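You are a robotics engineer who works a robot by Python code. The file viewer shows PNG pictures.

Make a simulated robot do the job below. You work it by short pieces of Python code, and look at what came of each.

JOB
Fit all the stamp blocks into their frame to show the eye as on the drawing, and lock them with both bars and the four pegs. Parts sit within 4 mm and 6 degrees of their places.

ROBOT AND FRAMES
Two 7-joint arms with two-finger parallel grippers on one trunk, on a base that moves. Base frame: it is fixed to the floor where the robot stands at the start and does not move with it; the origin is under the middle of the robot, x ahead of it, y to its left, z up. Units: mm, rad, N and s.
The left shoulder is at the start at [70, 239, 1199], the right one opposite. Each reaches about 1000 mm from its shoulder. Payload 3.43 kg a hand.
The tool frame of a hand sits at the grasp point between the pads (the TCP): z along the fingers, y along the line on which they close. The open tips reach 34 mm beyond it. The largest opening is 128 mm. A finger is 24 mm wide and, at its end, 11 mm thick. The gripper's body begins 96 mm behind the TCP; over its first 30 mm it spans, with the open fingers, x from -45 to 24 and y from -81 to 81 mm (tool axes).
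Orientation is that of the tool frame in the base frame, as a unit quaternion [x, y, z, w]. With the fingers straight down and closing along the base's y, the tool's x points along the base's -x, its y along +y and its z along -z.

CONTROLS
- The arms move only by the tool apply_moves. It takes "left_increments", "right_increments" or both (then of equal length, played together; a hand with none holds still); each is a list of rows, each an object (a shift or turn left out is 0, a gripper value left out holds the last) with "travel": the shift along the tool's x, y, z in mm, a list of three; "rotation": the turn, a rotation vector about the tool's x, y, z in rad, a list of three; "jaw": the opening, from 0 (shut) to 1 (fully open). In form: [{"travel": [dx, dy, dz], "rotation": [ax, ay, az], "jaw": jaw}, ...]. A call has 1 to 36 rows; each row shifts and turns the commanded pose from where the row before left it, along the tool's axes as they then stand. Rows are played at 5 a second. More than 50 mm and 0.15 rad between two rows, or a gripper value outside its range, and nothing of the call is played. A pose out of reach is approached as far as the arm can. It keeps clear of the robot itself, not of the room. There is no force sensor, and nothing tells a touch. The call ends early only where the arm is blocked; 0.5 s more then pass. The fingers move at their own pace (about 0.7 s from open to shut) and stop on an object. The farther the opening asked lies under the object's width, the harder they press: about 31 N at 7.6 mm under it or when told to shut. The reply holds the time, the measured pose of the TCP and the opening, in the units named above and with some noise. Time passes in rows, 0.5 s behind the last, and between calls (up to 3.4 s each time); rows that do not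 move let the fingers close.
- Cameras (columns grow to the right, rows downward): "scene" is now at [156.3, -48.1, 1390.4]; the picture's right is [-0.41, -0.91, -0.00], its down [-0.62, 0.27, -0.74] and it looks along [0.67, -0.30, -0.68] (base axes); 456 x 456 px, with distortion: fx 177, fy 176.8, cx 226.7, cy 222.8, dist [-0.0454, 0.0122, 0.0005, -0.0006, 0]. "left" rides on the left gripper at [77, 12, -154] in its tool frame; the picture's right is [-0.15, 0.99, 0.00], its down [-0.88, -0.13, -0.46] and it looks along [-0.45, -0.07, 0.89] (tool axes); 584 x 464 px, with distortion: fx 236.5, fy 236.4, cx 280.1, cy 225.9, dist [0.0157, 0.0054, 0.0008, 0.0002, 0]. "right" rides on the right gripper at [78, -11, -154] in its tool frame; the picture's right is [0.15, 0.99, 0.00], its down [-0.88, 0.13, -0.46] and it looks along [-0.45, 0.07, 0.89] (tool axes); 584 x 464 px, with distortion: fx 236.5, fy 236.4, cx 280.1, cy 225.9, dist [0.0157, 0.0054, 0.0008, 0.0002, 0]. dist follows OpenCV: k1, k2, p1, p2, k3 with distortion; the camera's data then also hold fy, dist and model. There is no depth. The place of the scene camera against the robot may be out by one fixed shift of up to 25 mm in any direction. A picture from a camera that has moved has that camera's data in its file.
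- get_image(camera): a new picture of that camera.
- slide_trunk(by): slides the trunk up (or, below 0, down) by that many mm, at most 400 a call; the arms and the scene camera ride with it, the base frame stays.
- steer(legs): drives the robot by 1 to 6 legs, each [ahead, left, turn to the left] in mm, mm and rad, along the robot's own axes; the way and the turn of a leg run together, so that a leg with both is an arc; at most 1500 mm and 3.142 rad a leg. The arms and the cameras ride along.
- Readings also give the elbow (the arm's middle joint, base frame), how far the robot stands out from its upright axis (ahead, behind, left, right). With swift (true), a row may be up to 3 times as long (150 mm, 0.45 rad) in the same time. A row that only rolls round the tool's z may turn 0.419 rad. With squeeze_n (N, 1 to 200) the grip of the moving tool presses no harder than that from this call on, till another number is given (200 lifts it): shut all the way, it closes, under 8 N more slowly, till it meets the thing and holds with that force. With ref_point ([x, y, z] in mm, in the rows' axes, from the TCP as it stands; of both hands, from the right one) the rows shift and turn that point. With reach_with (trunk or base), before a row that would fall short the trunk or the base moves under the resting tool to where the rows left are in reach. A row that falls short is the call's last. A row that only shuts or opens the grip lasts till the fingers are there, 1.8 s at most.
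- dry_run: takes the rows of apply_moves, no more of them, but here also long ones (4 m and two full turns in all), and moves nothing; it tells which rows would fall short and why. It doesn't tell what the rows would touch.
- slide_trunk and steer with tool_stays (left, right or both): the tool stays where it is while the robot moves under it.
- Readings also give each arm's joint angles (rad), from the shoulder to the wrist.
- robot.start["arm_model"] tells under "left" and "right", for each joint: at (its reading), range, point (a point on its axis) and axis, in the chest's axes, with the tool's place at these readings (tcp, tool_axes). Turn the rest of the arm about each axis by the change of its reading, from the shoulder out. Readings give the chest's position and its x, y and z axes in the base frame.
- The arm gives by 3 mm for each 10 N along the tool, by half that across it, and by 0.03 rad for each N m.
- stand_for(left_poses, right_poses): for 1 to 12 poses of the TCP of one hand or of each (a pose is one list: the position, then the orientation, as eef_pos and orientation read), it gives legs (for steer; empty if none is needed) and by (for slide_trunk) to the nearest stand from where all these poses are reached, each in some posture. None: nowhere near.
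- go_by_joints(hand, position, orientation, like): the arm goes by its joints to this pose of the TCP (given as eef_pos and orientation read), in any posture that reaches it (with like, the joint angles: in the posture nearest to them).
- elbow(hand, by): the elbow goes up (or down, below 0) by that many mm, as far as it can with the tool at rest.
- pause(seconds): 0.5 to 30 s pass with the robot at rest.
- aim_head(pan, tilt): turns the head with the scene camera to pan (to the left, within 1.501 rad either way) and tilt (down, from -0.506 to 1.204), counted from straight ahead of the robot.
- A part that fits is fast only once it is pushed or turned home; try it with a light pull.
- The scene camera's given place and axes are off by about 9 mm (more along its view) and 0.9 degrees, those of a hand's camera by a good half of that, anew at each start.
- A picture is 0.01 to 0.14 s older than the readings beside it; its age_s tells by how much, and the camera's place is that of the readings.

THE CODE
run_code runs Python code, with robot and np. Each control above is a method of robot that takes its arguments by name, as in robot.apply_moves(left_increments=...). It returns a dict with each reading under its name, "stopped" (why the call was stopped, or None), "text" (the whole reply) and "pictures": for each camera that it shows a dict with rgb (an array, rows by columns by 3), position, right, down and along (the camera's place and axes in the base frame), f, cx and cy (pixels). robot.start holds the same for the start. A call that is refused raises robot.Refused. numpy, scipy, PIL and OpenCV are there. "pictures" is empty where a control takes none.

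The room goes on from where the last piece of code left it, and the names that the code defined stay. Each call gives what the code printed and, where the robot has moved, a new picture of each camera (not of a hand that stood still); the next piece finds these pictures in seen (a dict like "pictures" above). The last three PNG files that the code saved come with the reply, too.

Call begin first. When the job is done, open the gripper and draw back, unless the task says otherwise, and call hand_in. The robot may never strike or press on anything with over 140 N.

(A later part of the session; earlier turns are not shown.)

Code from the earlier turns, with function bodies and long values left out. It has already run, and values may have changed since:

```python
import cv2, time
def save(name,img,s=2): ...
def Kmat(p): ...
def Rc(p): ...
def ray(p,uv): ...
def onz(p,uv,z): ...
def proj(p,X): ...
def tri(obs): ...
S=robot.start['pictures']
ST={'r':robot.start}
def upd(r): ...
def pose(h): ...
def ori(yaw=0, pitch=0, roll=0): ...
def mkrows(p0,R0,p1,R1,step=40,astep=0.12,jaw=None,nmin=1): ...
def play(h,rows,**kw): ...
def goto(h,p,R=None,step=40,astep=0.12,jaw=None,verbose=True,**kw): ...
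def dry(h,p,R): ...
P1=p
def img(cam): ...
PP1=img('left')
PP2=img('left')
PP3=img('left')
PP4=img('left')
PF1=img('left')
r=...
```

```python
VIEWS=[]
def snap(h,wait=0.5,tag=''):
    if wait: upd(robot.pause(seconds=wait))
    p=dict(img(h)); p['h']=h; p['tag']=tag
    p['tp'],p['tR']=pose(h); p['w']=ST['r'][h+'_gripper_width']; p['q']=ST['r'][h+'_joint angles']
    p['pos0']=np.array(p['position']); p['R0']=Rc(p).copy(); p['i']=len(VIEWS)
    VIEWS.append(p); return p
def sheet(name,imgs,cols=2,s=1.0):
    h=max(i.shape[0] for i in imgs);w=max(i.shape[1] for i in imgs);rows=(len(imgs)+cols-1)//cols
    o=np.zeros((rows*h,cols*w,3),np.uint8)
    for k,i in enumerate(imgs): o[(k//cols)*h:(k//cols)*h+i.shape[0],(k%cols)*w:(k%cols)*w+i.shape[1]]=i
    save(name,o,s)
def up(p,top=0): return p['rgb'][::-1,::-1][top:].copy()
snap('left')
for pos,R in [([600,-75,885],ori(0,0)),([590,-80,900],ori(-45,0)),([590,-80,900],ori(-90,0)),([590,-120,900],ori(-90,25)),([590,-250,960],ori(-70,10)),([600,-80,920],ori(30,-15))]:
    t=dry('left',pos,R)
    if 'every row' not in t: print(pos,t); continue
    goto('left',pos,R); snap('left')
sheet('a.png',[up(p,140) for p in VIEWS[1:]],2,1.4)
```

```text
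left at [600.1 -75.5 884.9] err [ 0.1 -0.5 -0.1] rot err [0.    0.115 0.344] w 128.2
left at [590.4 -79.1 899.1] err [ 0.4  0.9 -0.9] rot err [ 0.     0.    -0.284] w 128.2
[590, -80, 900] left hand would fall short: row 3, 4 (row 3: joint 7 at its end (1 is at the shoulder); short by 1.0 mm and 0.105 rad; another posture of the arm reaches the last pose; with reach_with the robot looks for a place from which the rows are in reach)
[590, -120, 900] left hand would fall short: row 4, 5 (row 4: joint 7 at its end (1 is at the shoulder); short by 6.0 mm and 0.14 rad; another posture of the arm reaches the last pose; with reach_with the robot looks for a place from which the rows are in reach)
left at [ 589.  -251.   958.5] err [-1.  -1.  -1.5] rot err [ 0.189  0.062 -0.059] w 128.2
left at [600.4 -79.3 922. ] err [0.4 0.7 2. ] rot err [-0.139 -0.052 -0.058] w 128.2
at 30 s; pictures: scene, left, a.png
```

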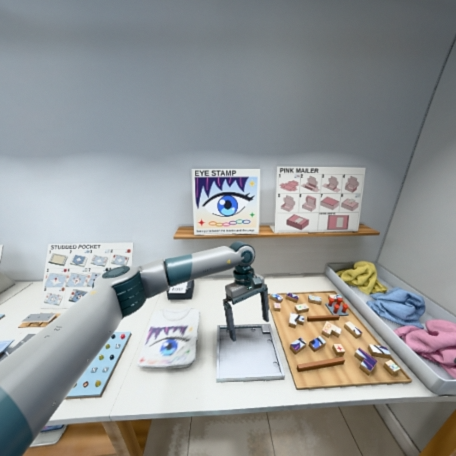

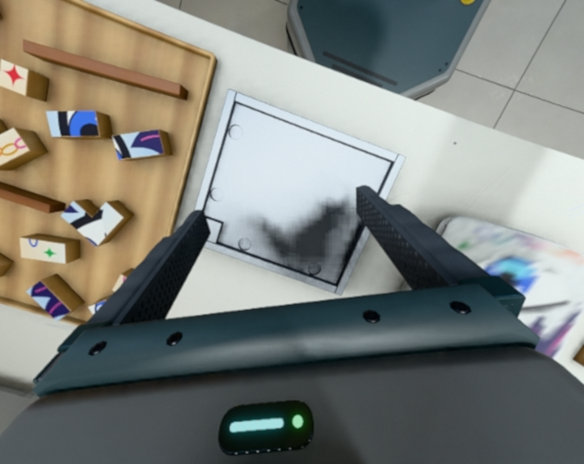

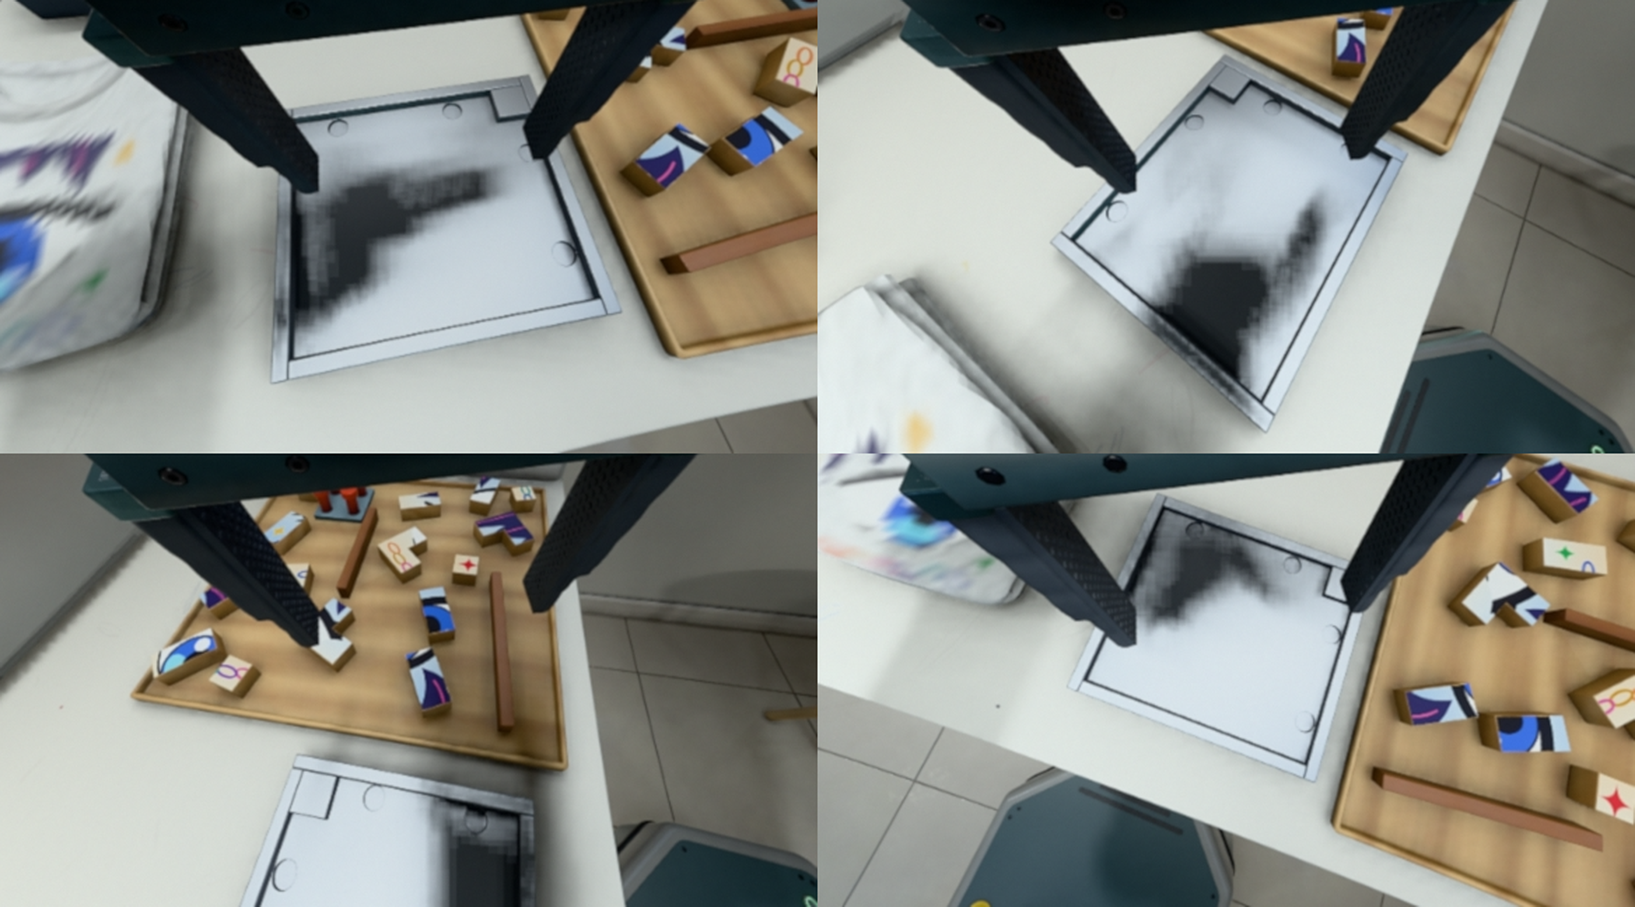

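```python
goto('left',[520,50,1050],ori(0,0))
goto('left',[480,200,1050],ori(0,0))
print(tri([(S['scene'],np.array([862,497])/3),(P1,np.array([1128,790])/3)]))
print(tri([(S['scene'],np.array([858,413])/3),(P1,np.array([1138,701])/3)]))
# skirting foot in the right view
for uv in [(189,30),(191,120)]: print(onz(S['right'],uv,0))
upd(robot.aim_head(pan=-1.2,tilt=0.5)); PW=img('scene'); save('a.png',PW['rgb'],2.5)
upd(robot.aim_head(pan=-0.35,tilt=0.8))
```

```text
left at [ 521.1   49.  1050. ] err [ 1.1 -1.   0. ] rot err [ 0.115 -0.115  0.229] w 128.2
left at [ 480.4  200.6 1049.7] err [ 0.4  0.6 -0.3] rot err [-0.344 -0.115  0.115] w 128.2
(array([1112.026, -955.358,  822.704]), [array([-1.1,  0.6]), array([ 1.6, -0.4])])
(array([1026.323, -820.677, 1063.518]), [array([-0.1,  0.1]), array([ 0.1, -0.1])])
[  56.504 -923.437    0.   ]
[ 404.464 -926.57     0.   ]
at 37 s; pictures: scene, left, a.png
```

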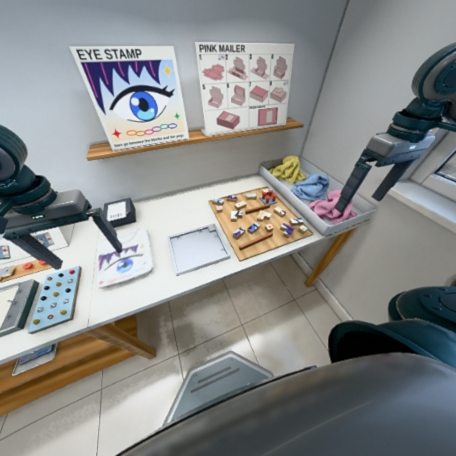

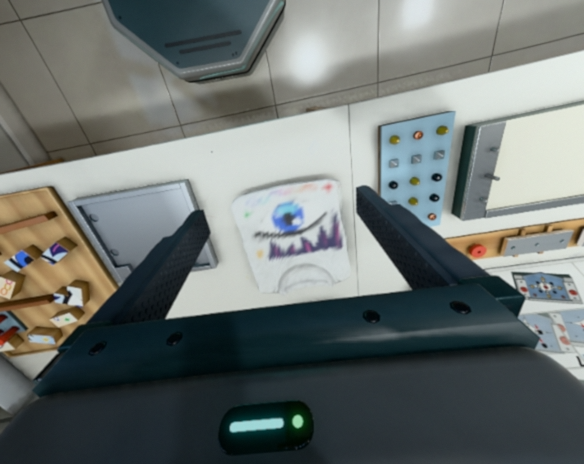

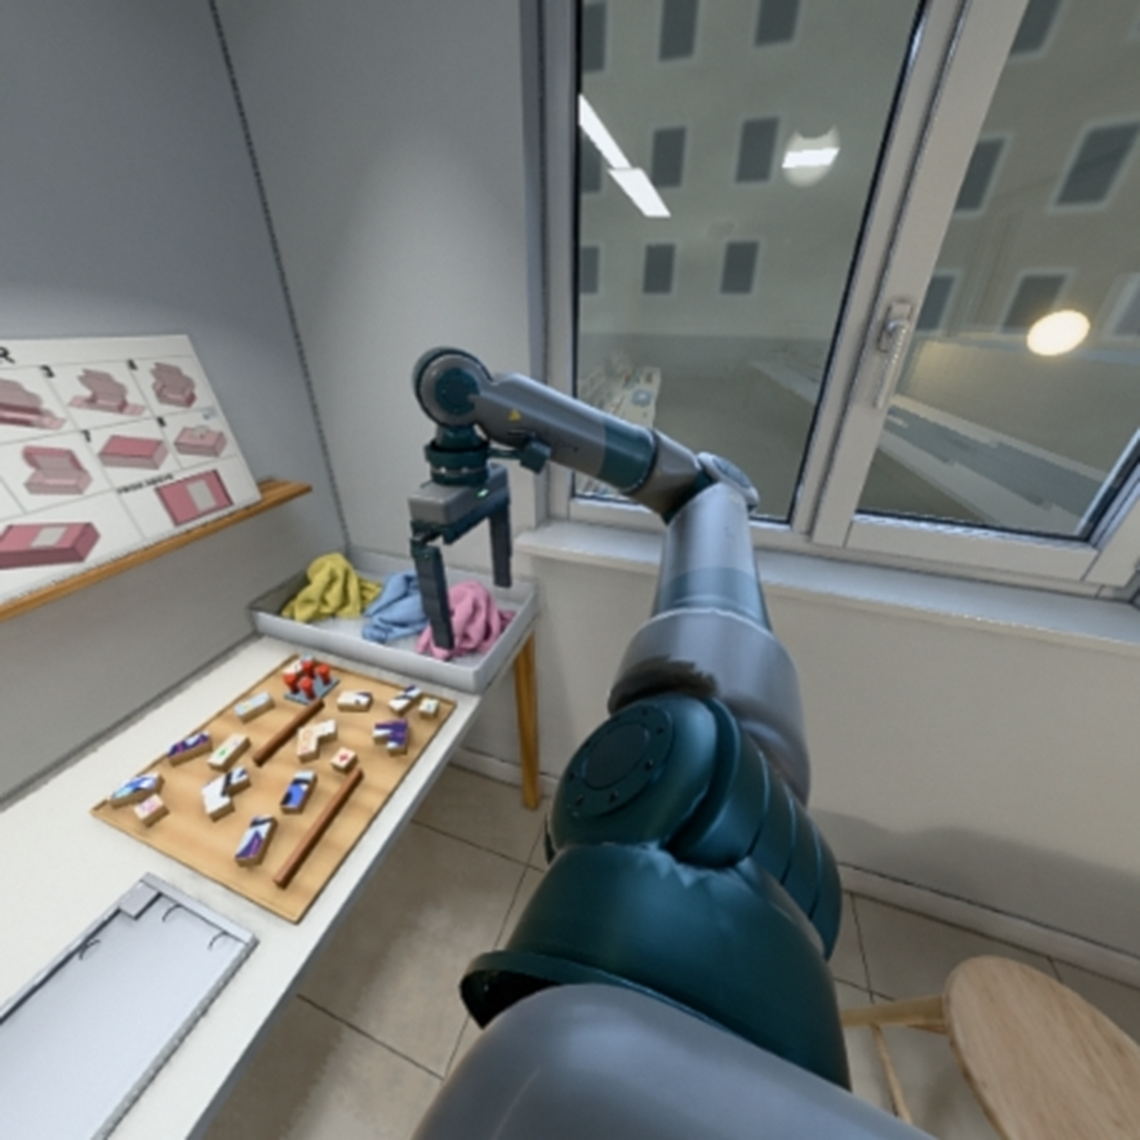

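```python
n0=len(VIEWS)
goto('right',[520,-420,1020],ori(0,0))
for pos,R in [([620,-400,1000],ori(0,0)),([570,-300,905],ori(0,0)),([570,-480,905],ori(0,0)),([690,-480,925],ori(0,0)),([690,-300,905],ori(0,0)),([790,-300,905],ori(0,0)),([790,-480,935],ori(0,0))]:
    t=dry('right',pos,R)
    if 'every row' not in t: print(pos,t); continue
    goto('right',pos,R); p=snap('right'); print(p['q'])
sheet('a.png',[up(p,140) for p in VIEWS[n0:n0+4]],2,1.4)
sheet('b.png',[up(p,140) for p in VIEWS[n0+4:]],2,1.4)
```

```text
right at [ 520.5 -419.3 1021.3] err [0.5 0.7 1.3] rot err [0.    0.229 0.   ] w 127.7
right at [ 619.6 -400.7 1000.9] err [-0.4 -0.7  0.9] rot err [-0.115 -0.458  0.115] w 127.7
[1.356, 0.965, -1.155, 1.665, -1.681, 1.812, -2.482]
right at [ 569.3 -297.8  907.3] err [-0.7  2.2  2.3] rot err [ 0.229 -0.115 -0.115] w 127.7
[1.192, 0.895, -1.213, 1.906, -1.775, 1.691, -2.185]
right at [ 570.5 -481.5  903.4] err [ 0.5 -1.5 -1.6] rot err [0.    0.229 0.   ] w 127.7
[1.154, 1.152, -1.171, 1.707, -1.737, 1.609, -2.621]
right at [ 689.1 -480.   926.6] err [-0.9  0.   1.6] rot err [0.    0.229 0.   ] w 127.7
[1.292, 0.887, -1.18, 1.248, -1.796, 1.674, -2.826]
right at [ 690.3 -300.6  905.5] err [ 0.3 -0.6  0.5] rot err [ 0.115 -0.229  0.115] w 127.7
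[1.286, 0.696, -1.222, 1.445, -1.81, 1.696, -2.452]
right at [ 788.3 -299.2  905.4] err [-1.7  0.8  0.4] rot err [-0.229  0.115 -0.115] w 127.7
[1.384, 0.457, -1.26, 0.89, -1.848, 1.637, -2.742]
[790, -480, 935] right hand would fall short: row 3, 4 (row 3: joint 7 at its end (1 is at the shoulder); short by 6.0 mm and 0.0 rad; another posture of the arm reaches the last pose; with reach_with the robot looks for a place from which the rows are in reach)
at 51 s; pictures: scene, right, a.png, b.png
```

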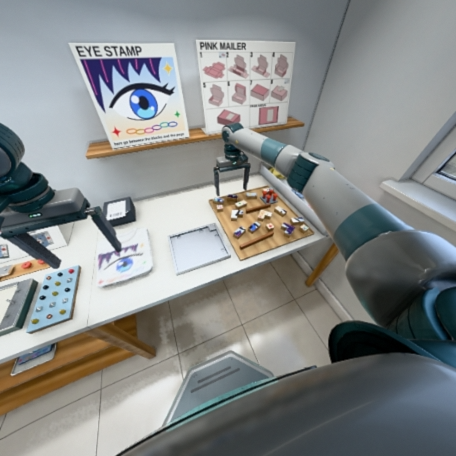

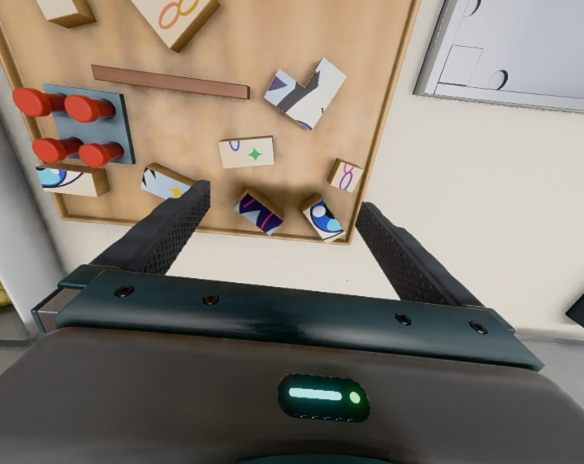

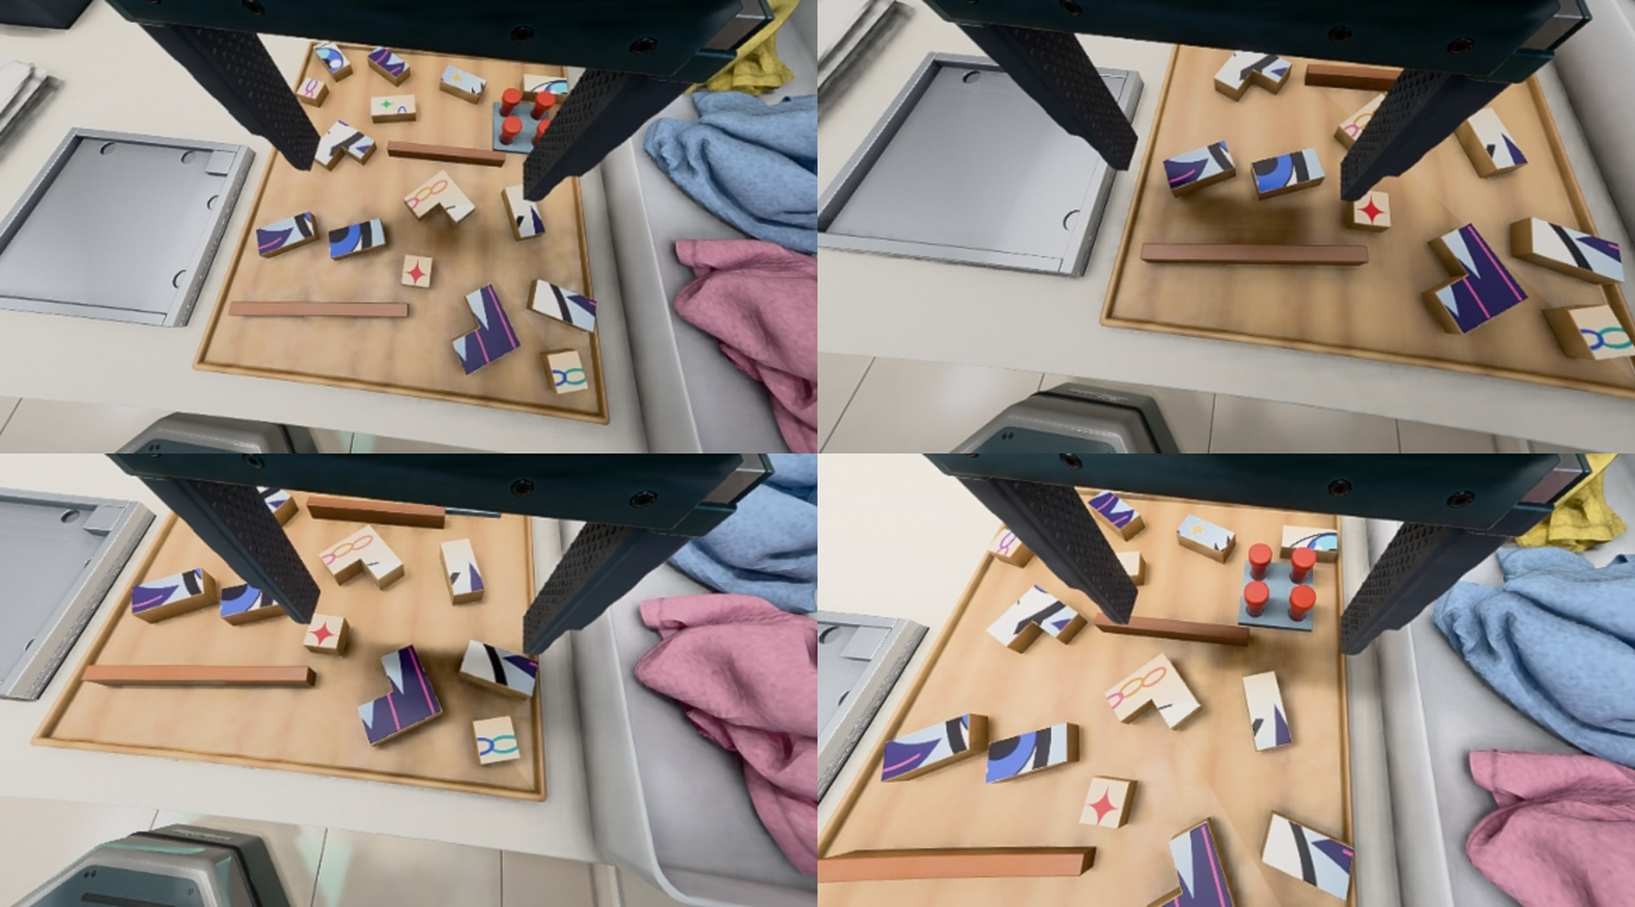

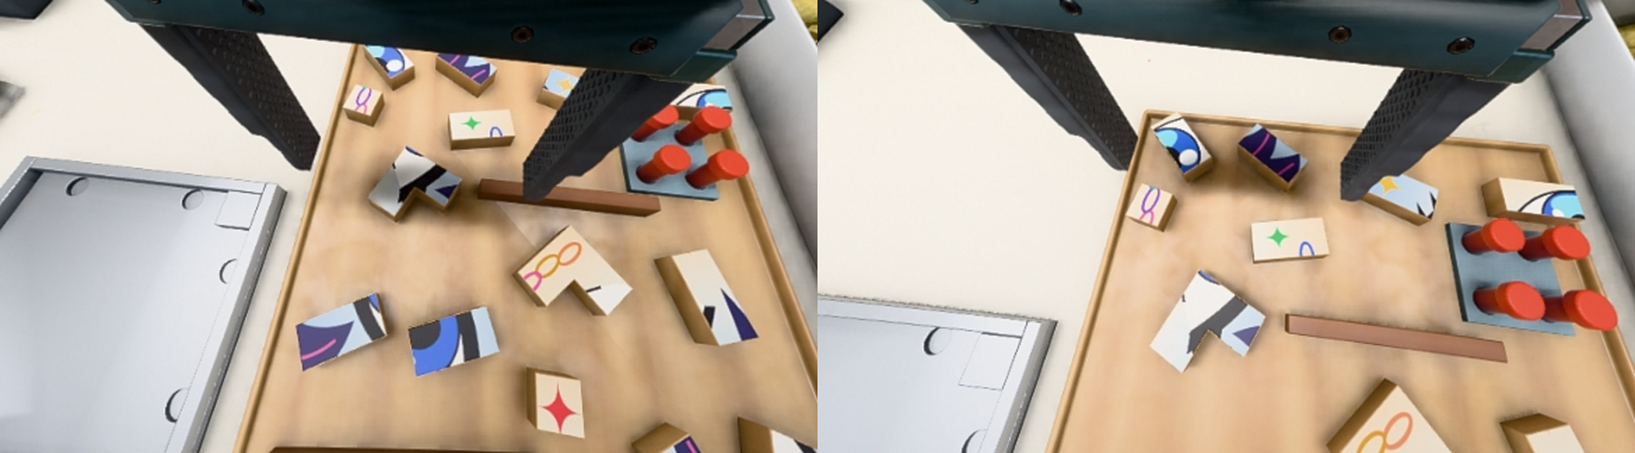

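```python
def gotoy(h,p,yaw,pitch=0,roll=0,**kw):
    # go with an explicit yaw path (no shortest-way ambiguity)
    p0,R0=pose(h); y0=YAW[h]
    n=int(np.ceil(abs(yaw-y0)/150)) if abs(yaw-y0)>150 else 1
    for k in range(1,n+1):
        r=goto(h,p0+(np.array(p)-p0)*k/n,ori(y0+(yaw-y0)*k/n,pitch*k/n,roll*k/n),**kw)
        if r['stopped']: break
    YAW[h]=yaw
    return r
YAW={'left':0,'right':0}
n0=len(VIEWS)
goto('right',[740,-380,950],ori(0,0))
for pos,yaw,pit in [([760,-450,940],45,0),([720,-420,930],90,0),([580,-400,910],90,0),([600,-230,900],90,0),([590,-80,890],90,0),([590,-90,890],180,0),([600,-330,910],180,0),([720,-400,935],180,0)]:
    t=dry('right',pos,ori(yaw,pit))
    if 'every row' not in t: print(pos,t); continue
    gotoy('right',pos,yaw,pit); p=snap('right'); print(p['q'])
sheet('a.png',[up(p,140) for p in VIEWS[n0:n0+4]],2,1.4)
sheet('b.png',[up(p,140) for p in VIEWS[n0+4:]],2,1.4)
```

```text
right at [ 738.3 -379.5  949.9] err [-1.7  0.5 -0.1] rot err [-0.229  0.    -0.115] w 127.7
[760, -450, 940] right hand would fall short: row 2, 3, 4 (row 2: joint 7 at its end (1 is at the shoulder); short by 15.0 mm and 0.175 rad; another posture of the arm reaches the last pose; with reach_with the robot looks for a place from which the rows are in reach)
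[720, -420, 930] right hand would fall short: row 2, 3, 4, 5, 6, 7, 8 (row 2: joint 7 at its end (1 is at the shoulder); short by 3.0 mm and 0.105 rad; another posture of the arm reaches the last pose; with reach_with the robot looks for a place from which the rows are in reach)
[580, -400, 910] right hand would fall short: row 3, 4, 5, 6, 7, 8 (row 3: joint 7 at its end (1 is at the shoulder); short by 20.0 mm and 0.209 rad; another posture of the arm reaches the last pose; with reach_with the robot looks for a place from which the rows are in reach)
[600, -230, 900] right hand would fall short: row 3, 4, 5, 6, 7, 8 (row 3: joint 7 at its end (1 is at the shoulder); short by 10.0 mm and 0.07 rad; another posture of the arm reaches the last pose; with reach_with the robot looks for a place from which the rows are in reach)
[590, -80, 890] right hand would fall short: row 4, 5, 6, 7, 8 (row 4: joint 7 at its end (1 is at the shoulder); short by 6.0 mm and 0.035 rad; another posture of the arm reaches the last pose; with reach_with the robot looks for a place from which the rows are in reach)
right at [ 718.1 -338.8  940.7] err [  53.95 -104.05   20.75] rot err [ -0.171   0.    -64.818] w 127.7
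right at [ 716.8 -338.7  941.2] err [ 126.8 -248.7   51.2] rot err [  -0.159    0.    -154.818] w 127.7
[1.531, 0.719, -1.539, 1.306, -1.604, 1.566, -2.997]
[600, -330, 910] right hand would fall short: row 1, 2, 3, 4, 5, 6, 7, 8, 9, 10, 11, 12, 13, 14 (row 1: joint 7 at its end (1 is at the shoulder); short by 8.0 mm and 0.192 rad; another posture of the arm reaches the last pose; with reach_with the robot looks for a place from which the rows are in reach)
[720, -400, 935] right hand would fall short: row 1, 2, 3, 4, 5, 6, 7, 8, 9, 10, 11, 12, 13, 14 (row 1: joint 7 at its end (1 is at the shoulder); short by 4.0 mm and 0.209 rad; another posture of the arm reaches the last pose; with reach_with the robot looks for a place from which the rows are in reach)
Traceback (most recent call last):
  File "code12", line 19, in <module>
    sheet('b.png',[up(p,140) for p in VIEWS[n0+4:]],2,1.4)
    ~~~~~^^^^^^^^^^^^^^^^^^^^^^^^^^^^^^^^^^^^^^^^^^^^^^^^^
  File "code9", line 10, in sheet
    h=max(i.shape[0] for i in imgs);w=max(i.shape[1] for i in imgs);rows=(len(imgs)+cols-1)//cols
ValueError: max() iterable argument is empty
at 56 s; pictures: scene, right, a.png
```

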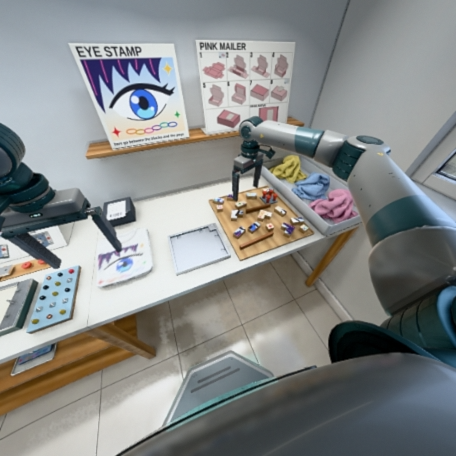

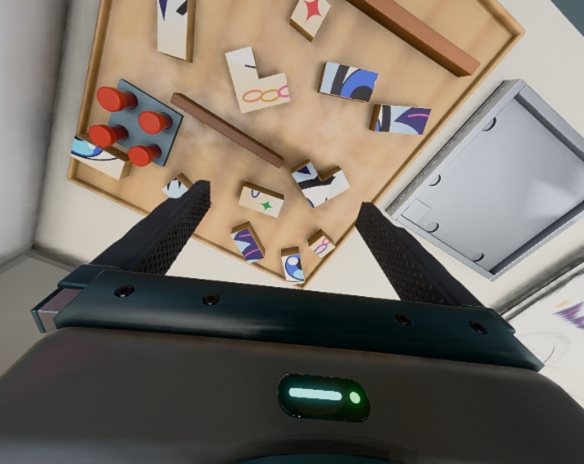

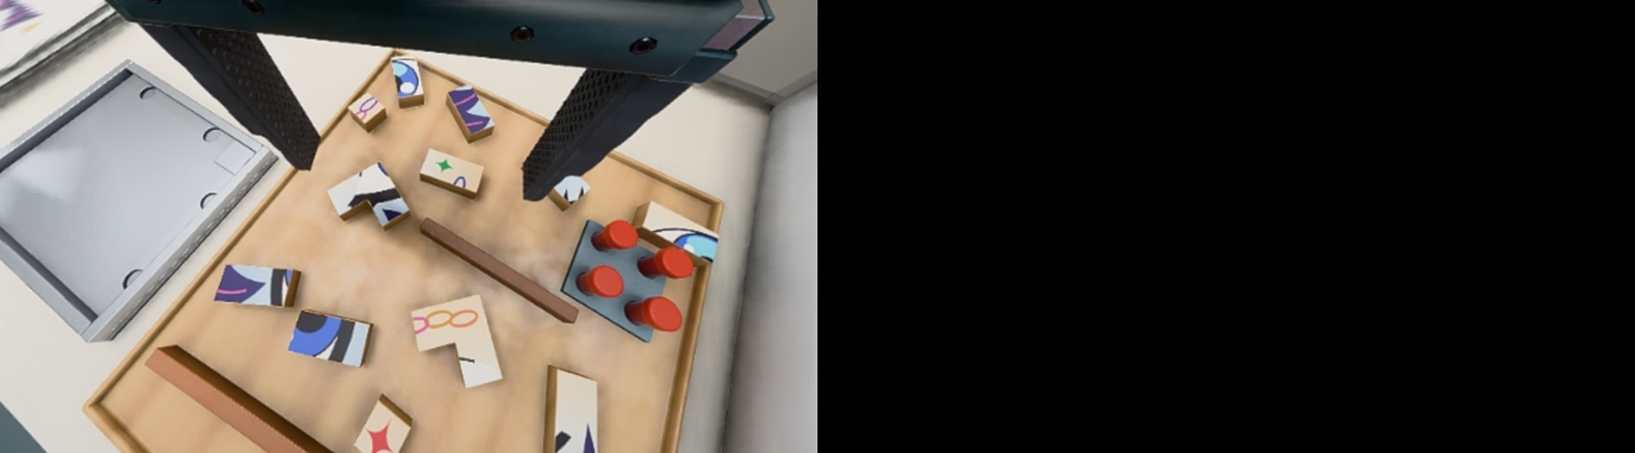

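```python
def yaw_of(R): 
    x=R.apply([-1,0,0]); return np.degrees(np.arctan2(x[1],x[0]))
def gotoy(h,p,yaw,pitch=0,roll=0,tol=12,**kw):
    p0,R0=pose(h); y0=YAW[h]
    n=int(np.ceil(abs(yaw-y0)/150)) if abs(yaw-y0)>150 else 1
    for k in range(1,n+1):
        pk=p0+(np.array(p)-p0)*k/n; yk=y0+(yaw-y0)*k/n; Rk=ori(yk,pitch*k/n,roll*k/n)
        r=goto(h,pk,Rk,**kw)
        p1,R1=pose(h)
        YAW[h]=yk+((yaw_of(R1)-yk+180)%360-180) if abs(pitch)<60 else yk
        if r['stopped'] or np.linalg.norm(p1-pk)>tol or (R1*Rk.inv()).magnitude()>0.06:
            print(r['text']); raise RuntimeError('fell short')
    return r
YAW['right']=25
n0=len(VIEWS)
for pos,yaw,pit in [([760,-470,940],-45,0),([750,-420,930],-90,0),([580,-430,910],-90,0),([600,-270,900],-90,0),([590,-100,890],-90,0),([590,-90,890],-180,0),([600,-330,910],-180,0),([720,-400,935],-180,0)]:
    gotoy('right',pos,yaw,pit); p=snap('right'); print(p['q'])
sheet('a.png',[up(p,140) for p in VIEWS[n0:n0+4]],2,1.4)
sheet('b.png',[up(p,140) for p in VIEWS[n0+4:]],2,1.4)
```

```text
right at [ 761.8 -471.   941. ] err [ 1.8 -1.   1. ] rot err [ 0.106 -0.044  0.184] w 127.7
[1.524, 0.7, -1.513, 0.859, -1.616, 1.564, -2.203]
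right at [ 749.8 -420.2  929.9] err [-0.2 -0.2 -0.1] rot err [0.162 0.    0.162] w 127.7
[1.499, 0.716, -1.499, 1.04, -1.628, 1.559, -1.253]
right at [ 579.5 -428.9  909.4] err [-0.5  1.1 -0.6] rot err [-0.081 -0.243 -0.   ] w 127.7
[1.452, 1.107, -1.532, 1.768, -1.641, 1.511, -0.908]
right at [ 601.8 -269.   898.9] err [ 1.8  1.  -1.1] rot err [-0.162 -0.162 -0.162] w 127.7
[1.435, 0.82, -1.532, 1.803, -1.682, 1.529, -0.586]
right at [ 589.3 -101.4  890.3] err [-0.7 -1.4  0.3] rot err [ 0.    -0.162 -0.   ] w 127.7
[1.426, 0.496, -1.552, 1.782, -1.712, 1.548, -0.283]
right at [590.9 -89.3 889.8] err [ 0.9  0.7 -0.2] rot err [-0.344  0.458 -0.229] w 127.7
[1.391, 0.468, -1.487, 1.761, -1.726, 1.607, 1.288]
right at [ 600.3 -331.6  909.4] err [ 0.3 -1.6 -0.6] rot err [ 0.229 -0.115 -0.   ] w 127.7
[1.368, 0.927, -1.426, 1.784, -1.696, 1.573, 0.85]
right at [ 720.2 -399.6  935.2] err [0.2 0.4 0.2] rot err [ 0.115 -0.229 -0.   ] w 127.7
[1.454, 0.777, -1.428, 1.234, -1.67, 1.593, 0.454]
at 78 s; pictures: scene, right, a.png, b.png
```

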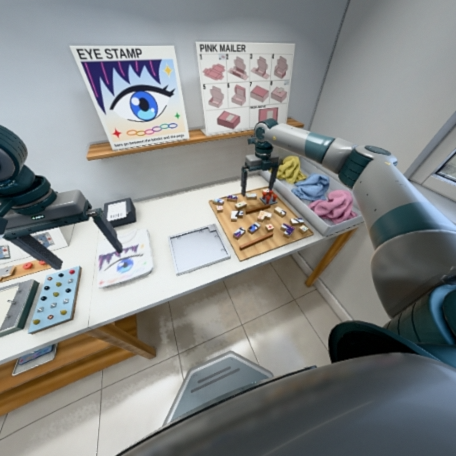

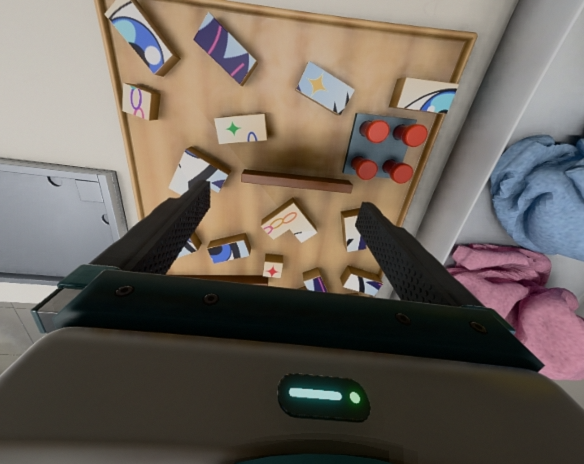

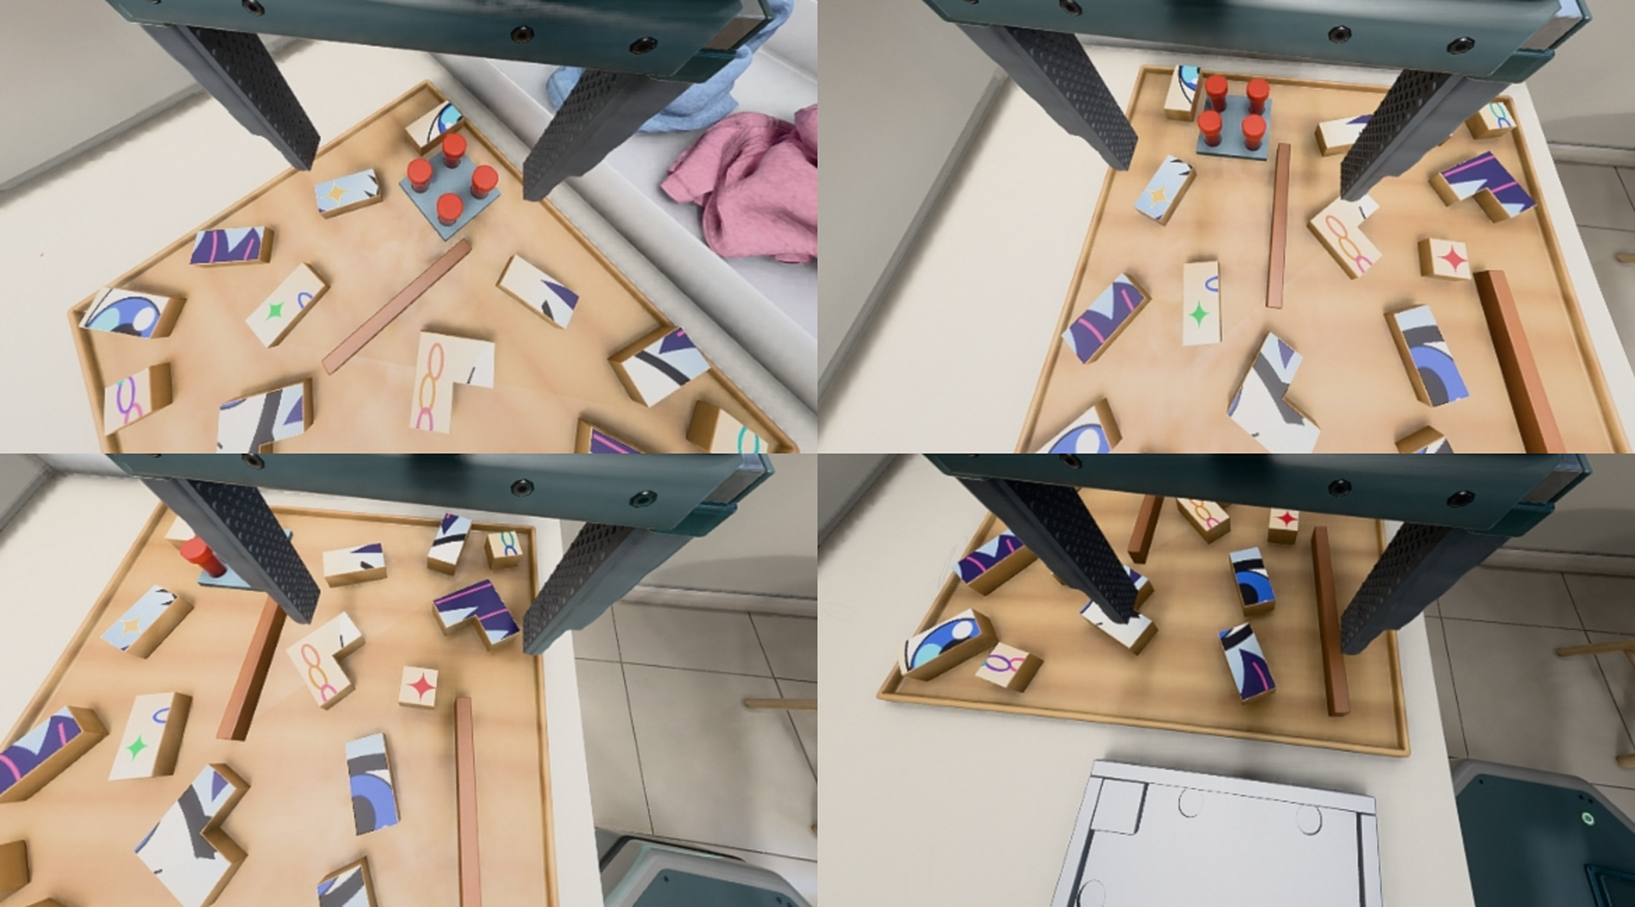

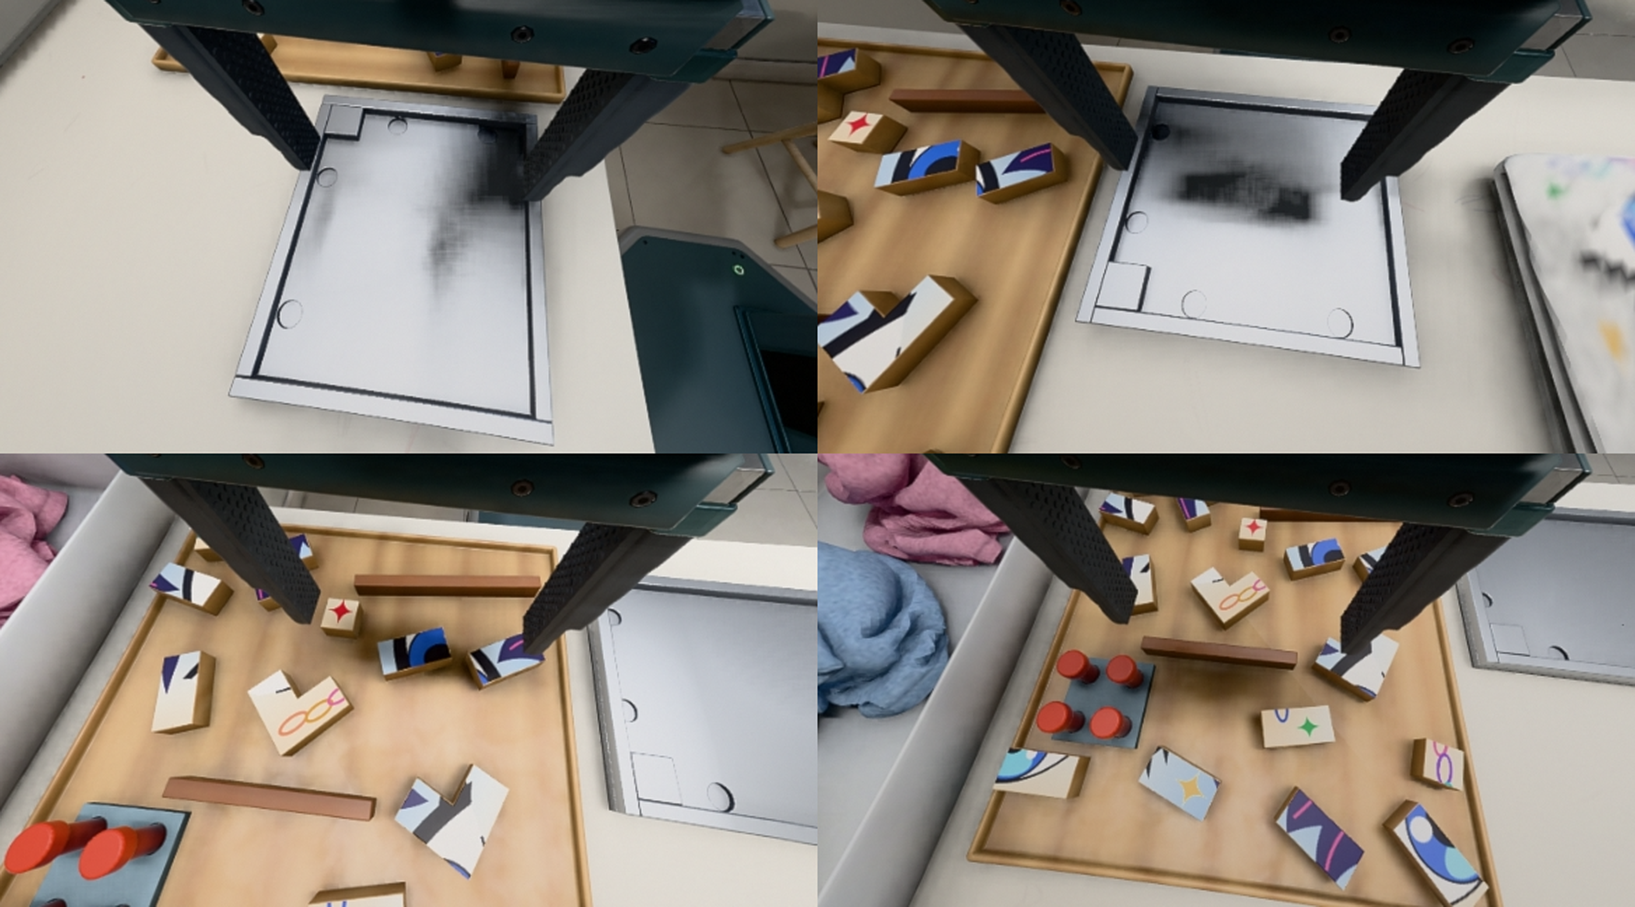

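```python
def undist(p,s=3):
    K=Kmat(p); K2=K.copy(); K2[:2]*=s; K2[0,2]+=(s-1)/2; K2[1,2]+=(s-1)/2
    m1,m2=cv2.initUndistortRectifyMap(K,np.array(p['dist'],float),None,K2,(584*s,464*s),cv2.CV_32FC1)
    return cv2.remap(p['rgb'],m1,m2,cv2.INTER_CUBIC),m1,m2
# gripper masks (open jaws), in raw picture coordinates
def gmask(h):
    m=np.full((464,584),255,np.uint8)
    if h=='left':
        poly=[(25,385),(72,322),(88,316),(138,258),(160,234),(172,229),(190,208),(205,207),(212,235),(170,312),(411,286),(353,218),(353,184),(368,183),(388,202),(406,204),(440,236),(490,274),(502,274),(528,294),(542,345),(584,380),(584,464),(0,464),(0,410)]
    else:
        poly=[(28,308),(72,264),(90,261),(140,219),(166,196),(182,193),(196,177),(212,178),(213,212),(170,274),(397,296),(352,228),(360,199),(375,200),(392,222),(408,226),(440,258),(488,303),(515,325),(545,368),(584,400),(584,464),(0,464),(0,345),(35,335)]
    cv2.fillPoly(m,[np.array(poly,np.int32)],0); return m
GM={h:gmask(h) for h in ('left','right')}
U=[undist(p) for p in (PP4,PP2,PP1)]
sift=cv2.SIFT_create(contrastThreshold=0.01)
Ms=[cv2.remap(GM['left'],u[1],u[2],cv2.INTER_NEAREST) for u in U]
def raw(x,y,crop=150): return np.array([583-((x+.5)/2.5-.5),463-((y+.5)/2.5-.5+crop)])
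def toU(p,uv,s=3):
    n=cv2.undistortPoints(np.array(uv,float).reshape(-1,1,2),Kmat(p),np.array(p['dist'],float),P=Kmat(p)).reshape(-1,2); return n*s+(s-1)/2
pm=np.zeros_like(Ms[0]); cv2.fillPoly(pm,[toU(PP4,[raw(500,715),raw(1088,595),raw(945,108),raw(497,160)]).astype(np.int32)],255)
kd=[sift.detectAndCompute(cv2.cvtColor(u[0],cv2.COLOR_RGB2GRAY),m if i else m&pm) for i,(u,m) in enumerate(zip(U,Ms))]
Hs=[np.eye(3)]
for i in (1,2):
    mm=[a for a,b in cv2.BFMatcher().knnMatch(kd[0][1],kd[i][1],k=2) if a.distance<0.8*b.distance]
    H,inl=cv2.findHomography(np.float32([kd[i][0][a.trainIdx].pt for a in mm]),np.float32([kd[0][0][a.queryIdx].pt for a in mm]),cv2.RANSAC,2.0); print(inl.sum(),len(mm)); Hs.append(H)
tl=cv2.perspectiveTransform(toU(PP1,[raw(481,647,0)]).reshape(1,1,2),Hs[2])[0,0]
c=toU(PP4,[raw(941,152),raw(1053,537),raw(521,643)])
Hr=cv2.getPerspectiveTransform(np.float32([tl,c[0],c[1],c[2]]),np.float32([[60,60],[960,60],[960,810],[60,810]]))
acc=np.zeros((870,1020,3));ws=np.zeros((870,1020))
for u,m,H in zip(U,Ms,Hs):
    w=cv2.warpPerspective(cv2.erode(m,np.ones((9,9))),Hr@H,(1020,870))/255.
    acc+=cv2.warpPerspective(u[0],Hr@H,(1020,870),flags=cv2.INTER_CUBIC)*w[...,None];ws+=w
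POST=(acc/np.maximum(ws,1e-3)[...,None]).clip(0,255).astype(np.uint8)
o=POST.copy()
for i in range(7): cv2.line(o,(60+150*i,60),(60+150*i,810),(0,255,0),1)
for i in range(6): cv2.line(o,(60,60+150*i),(960,60+150*i),(0,255,0),1)
save('a.png',o,1.2)
def ortho(p,z,x0,x1,y0,y1,s=4,mask=False):
    # picture up = +x, right = -y
    xs=x1-(np.arange(int((x1-x0)*s))+.5)/s; ys=y1-(np.arange(int((y1-y0)*s))+.5)/s
    Y,X=np.meshgrid(ys,xs); uv=proj(p,np.c_[X.ravel(),Y.ravel(),np.full(X.size,z)]).astype(np.float32)
    m1=uv[:,0].reshape(X.shape);m2=uv[:,1].reshape(X.shape)
    o=cv2.remap(p['rgb'],m1,m2,cv2.INTER_CUBIC)
    if mask: return o,cv2.remap(GM[p['h']],m1,m2,cv2.INTER_NEAREST)
    return o
for p in VIEWS: print(p['i'],p['h'],p['tp'],round(yaw_of(p['tR'])))
def blob(p,col):
    hsv=cv2.cvtColor(p['rgb'],cv2.COLOR_RGB2HSV).astype(int)
    m=((hsv[...,0]>55)&(hsv[...,0]<80)&(hsv[...,1]>70)&(GM[p['h']]>0)).astype(np.uint8)
    n,l,st,c=cv2.connectedComponentsWithStats(m)
    return [c[k] for k in range(1,n) if st[k,4]>10]
obs=[]
for p in VIEWS:
    if p['h']=='right':
        b=[c for c in blob(p,'g') if np.linalg.norm(onz(p,c,820)[:2]-[770,-340])<50]
        if b: obs.append((p,b[0]))
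print(tri(obs))
```

```text
209 284
99 173
0 left [599.5 -74.8 930.2] 0
1 left [600.  -75.5 885.1] 0
2 left [590.8 -78.9 899.4] -45
3 left [ 588.6 -251.4  958.3] -70
4 left [600.3 -79.2 921.9] 30
5 right [ 619.7 -400.7 1001.1] 0
6 right [ 569.4 -298.   907.3] 0
7 right [ 570.3 -481.5  903.5] 0
8 right [ 689.9 -479.   925.5] 0
9 right [ 690.4 -300.3  905.6] 0
10 right [ 790.1 -300.3  904.8] 0
11 right [ 716.9 -338.5  941.2] 25
12 right [ 761.8 -470.7  940.7] -45
13 right [ 749.7 -420.1  929.9] -90
14 right [ 579.1 -429.2  909.4] -90
15 right [ 602.  -268.8  898.9] -90
16 right [ 589.4 -101.5  890.3] -90
17 right [590.8 -89.4 889.7] 180
18 right [ 600.2 -331.9  909.4] 180
19 right [ 719.8 -397.6  935. ] 180
(array([ 765.547, -331.942,  799.7  ]), [array([-1.5,  1.4]), array([-0.3,  0.5]), array([0.1, 1.7]), array([-0.6,  2.1]), array([-2.4,  1.4]), array([-3.5, -0.5]), array([-5.9,  1.1]), array([-5.1, -0.3])])
at 78 s; pictures: a.png
```

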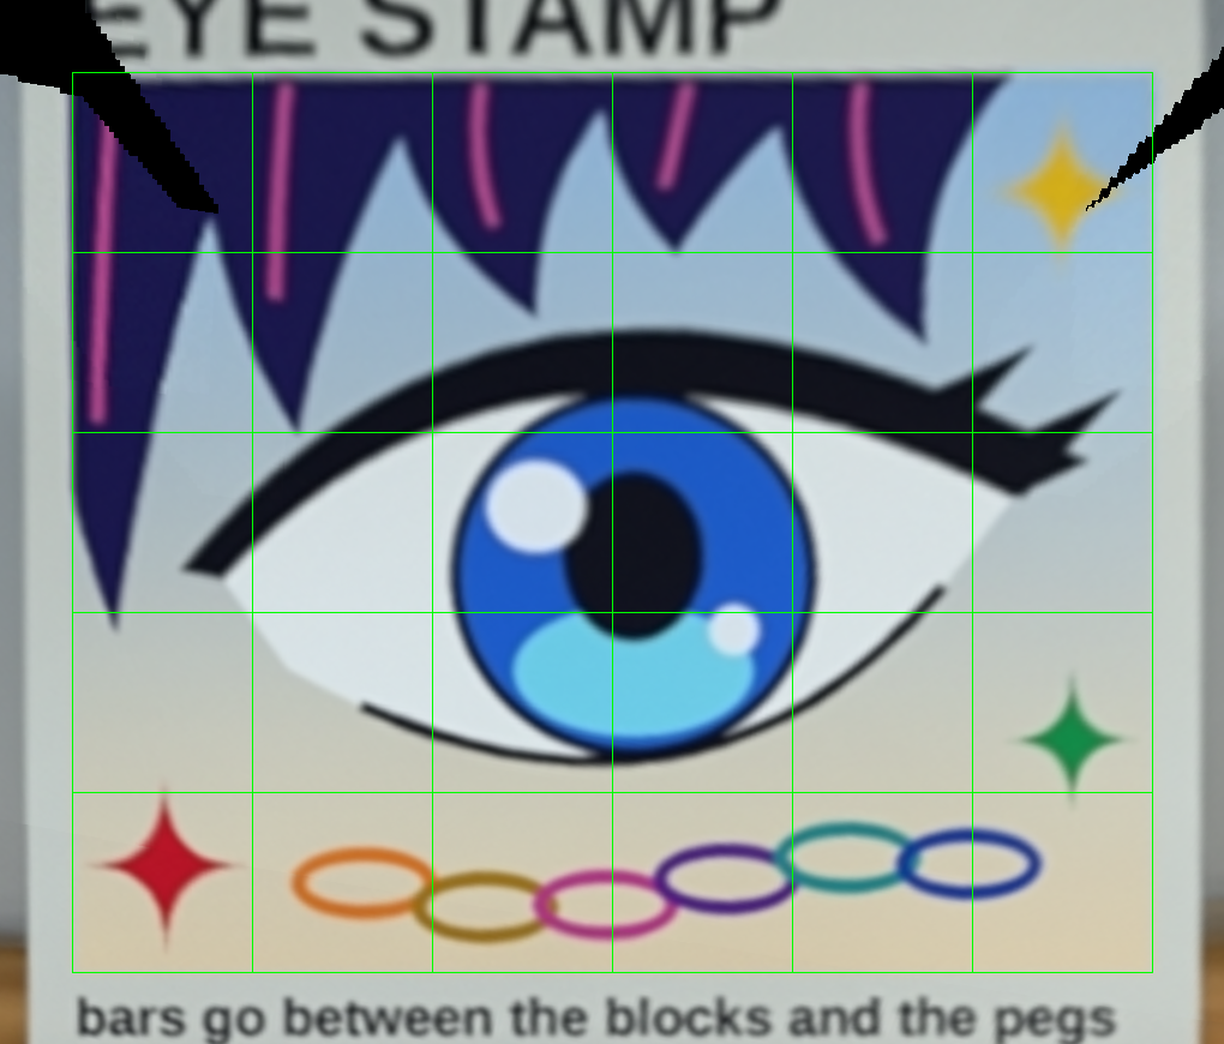

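```python
def grid(o,x0,x1,y0,y1,s,d=50):
    o=o.copy()
    for x in range(int(np.ceil(x0/d))*d,int(x1)+1,d):
        v=int((x1-x)*s); cv2.line(o,(0,v),(12,v),(255,0,0),1); cv2.putText(o,str(x),(14,v+4),0,0.45,(255,0,0),1)
    for y in range(int(np.ceil(y0/d))*d,int(y1)+1,d):
        u=int((y1-y)*s); cv2.line(o,(u,0),(u,12),(255,0,0),1); cv2.putText(o,str(y),(u-18,26),0,0.45,(255,0,0),1)
    return o
B=(470,890,-620,-190)
save('a.png',grid(ortho(VIEWS[11],808,*B,s=3),*B,3),1)
save('b.png',grid(ortho(VIEWS[5],808,*B,s=3),*B,3),1)
```

```text
at 78 s; pictures: a.png, b.png
```

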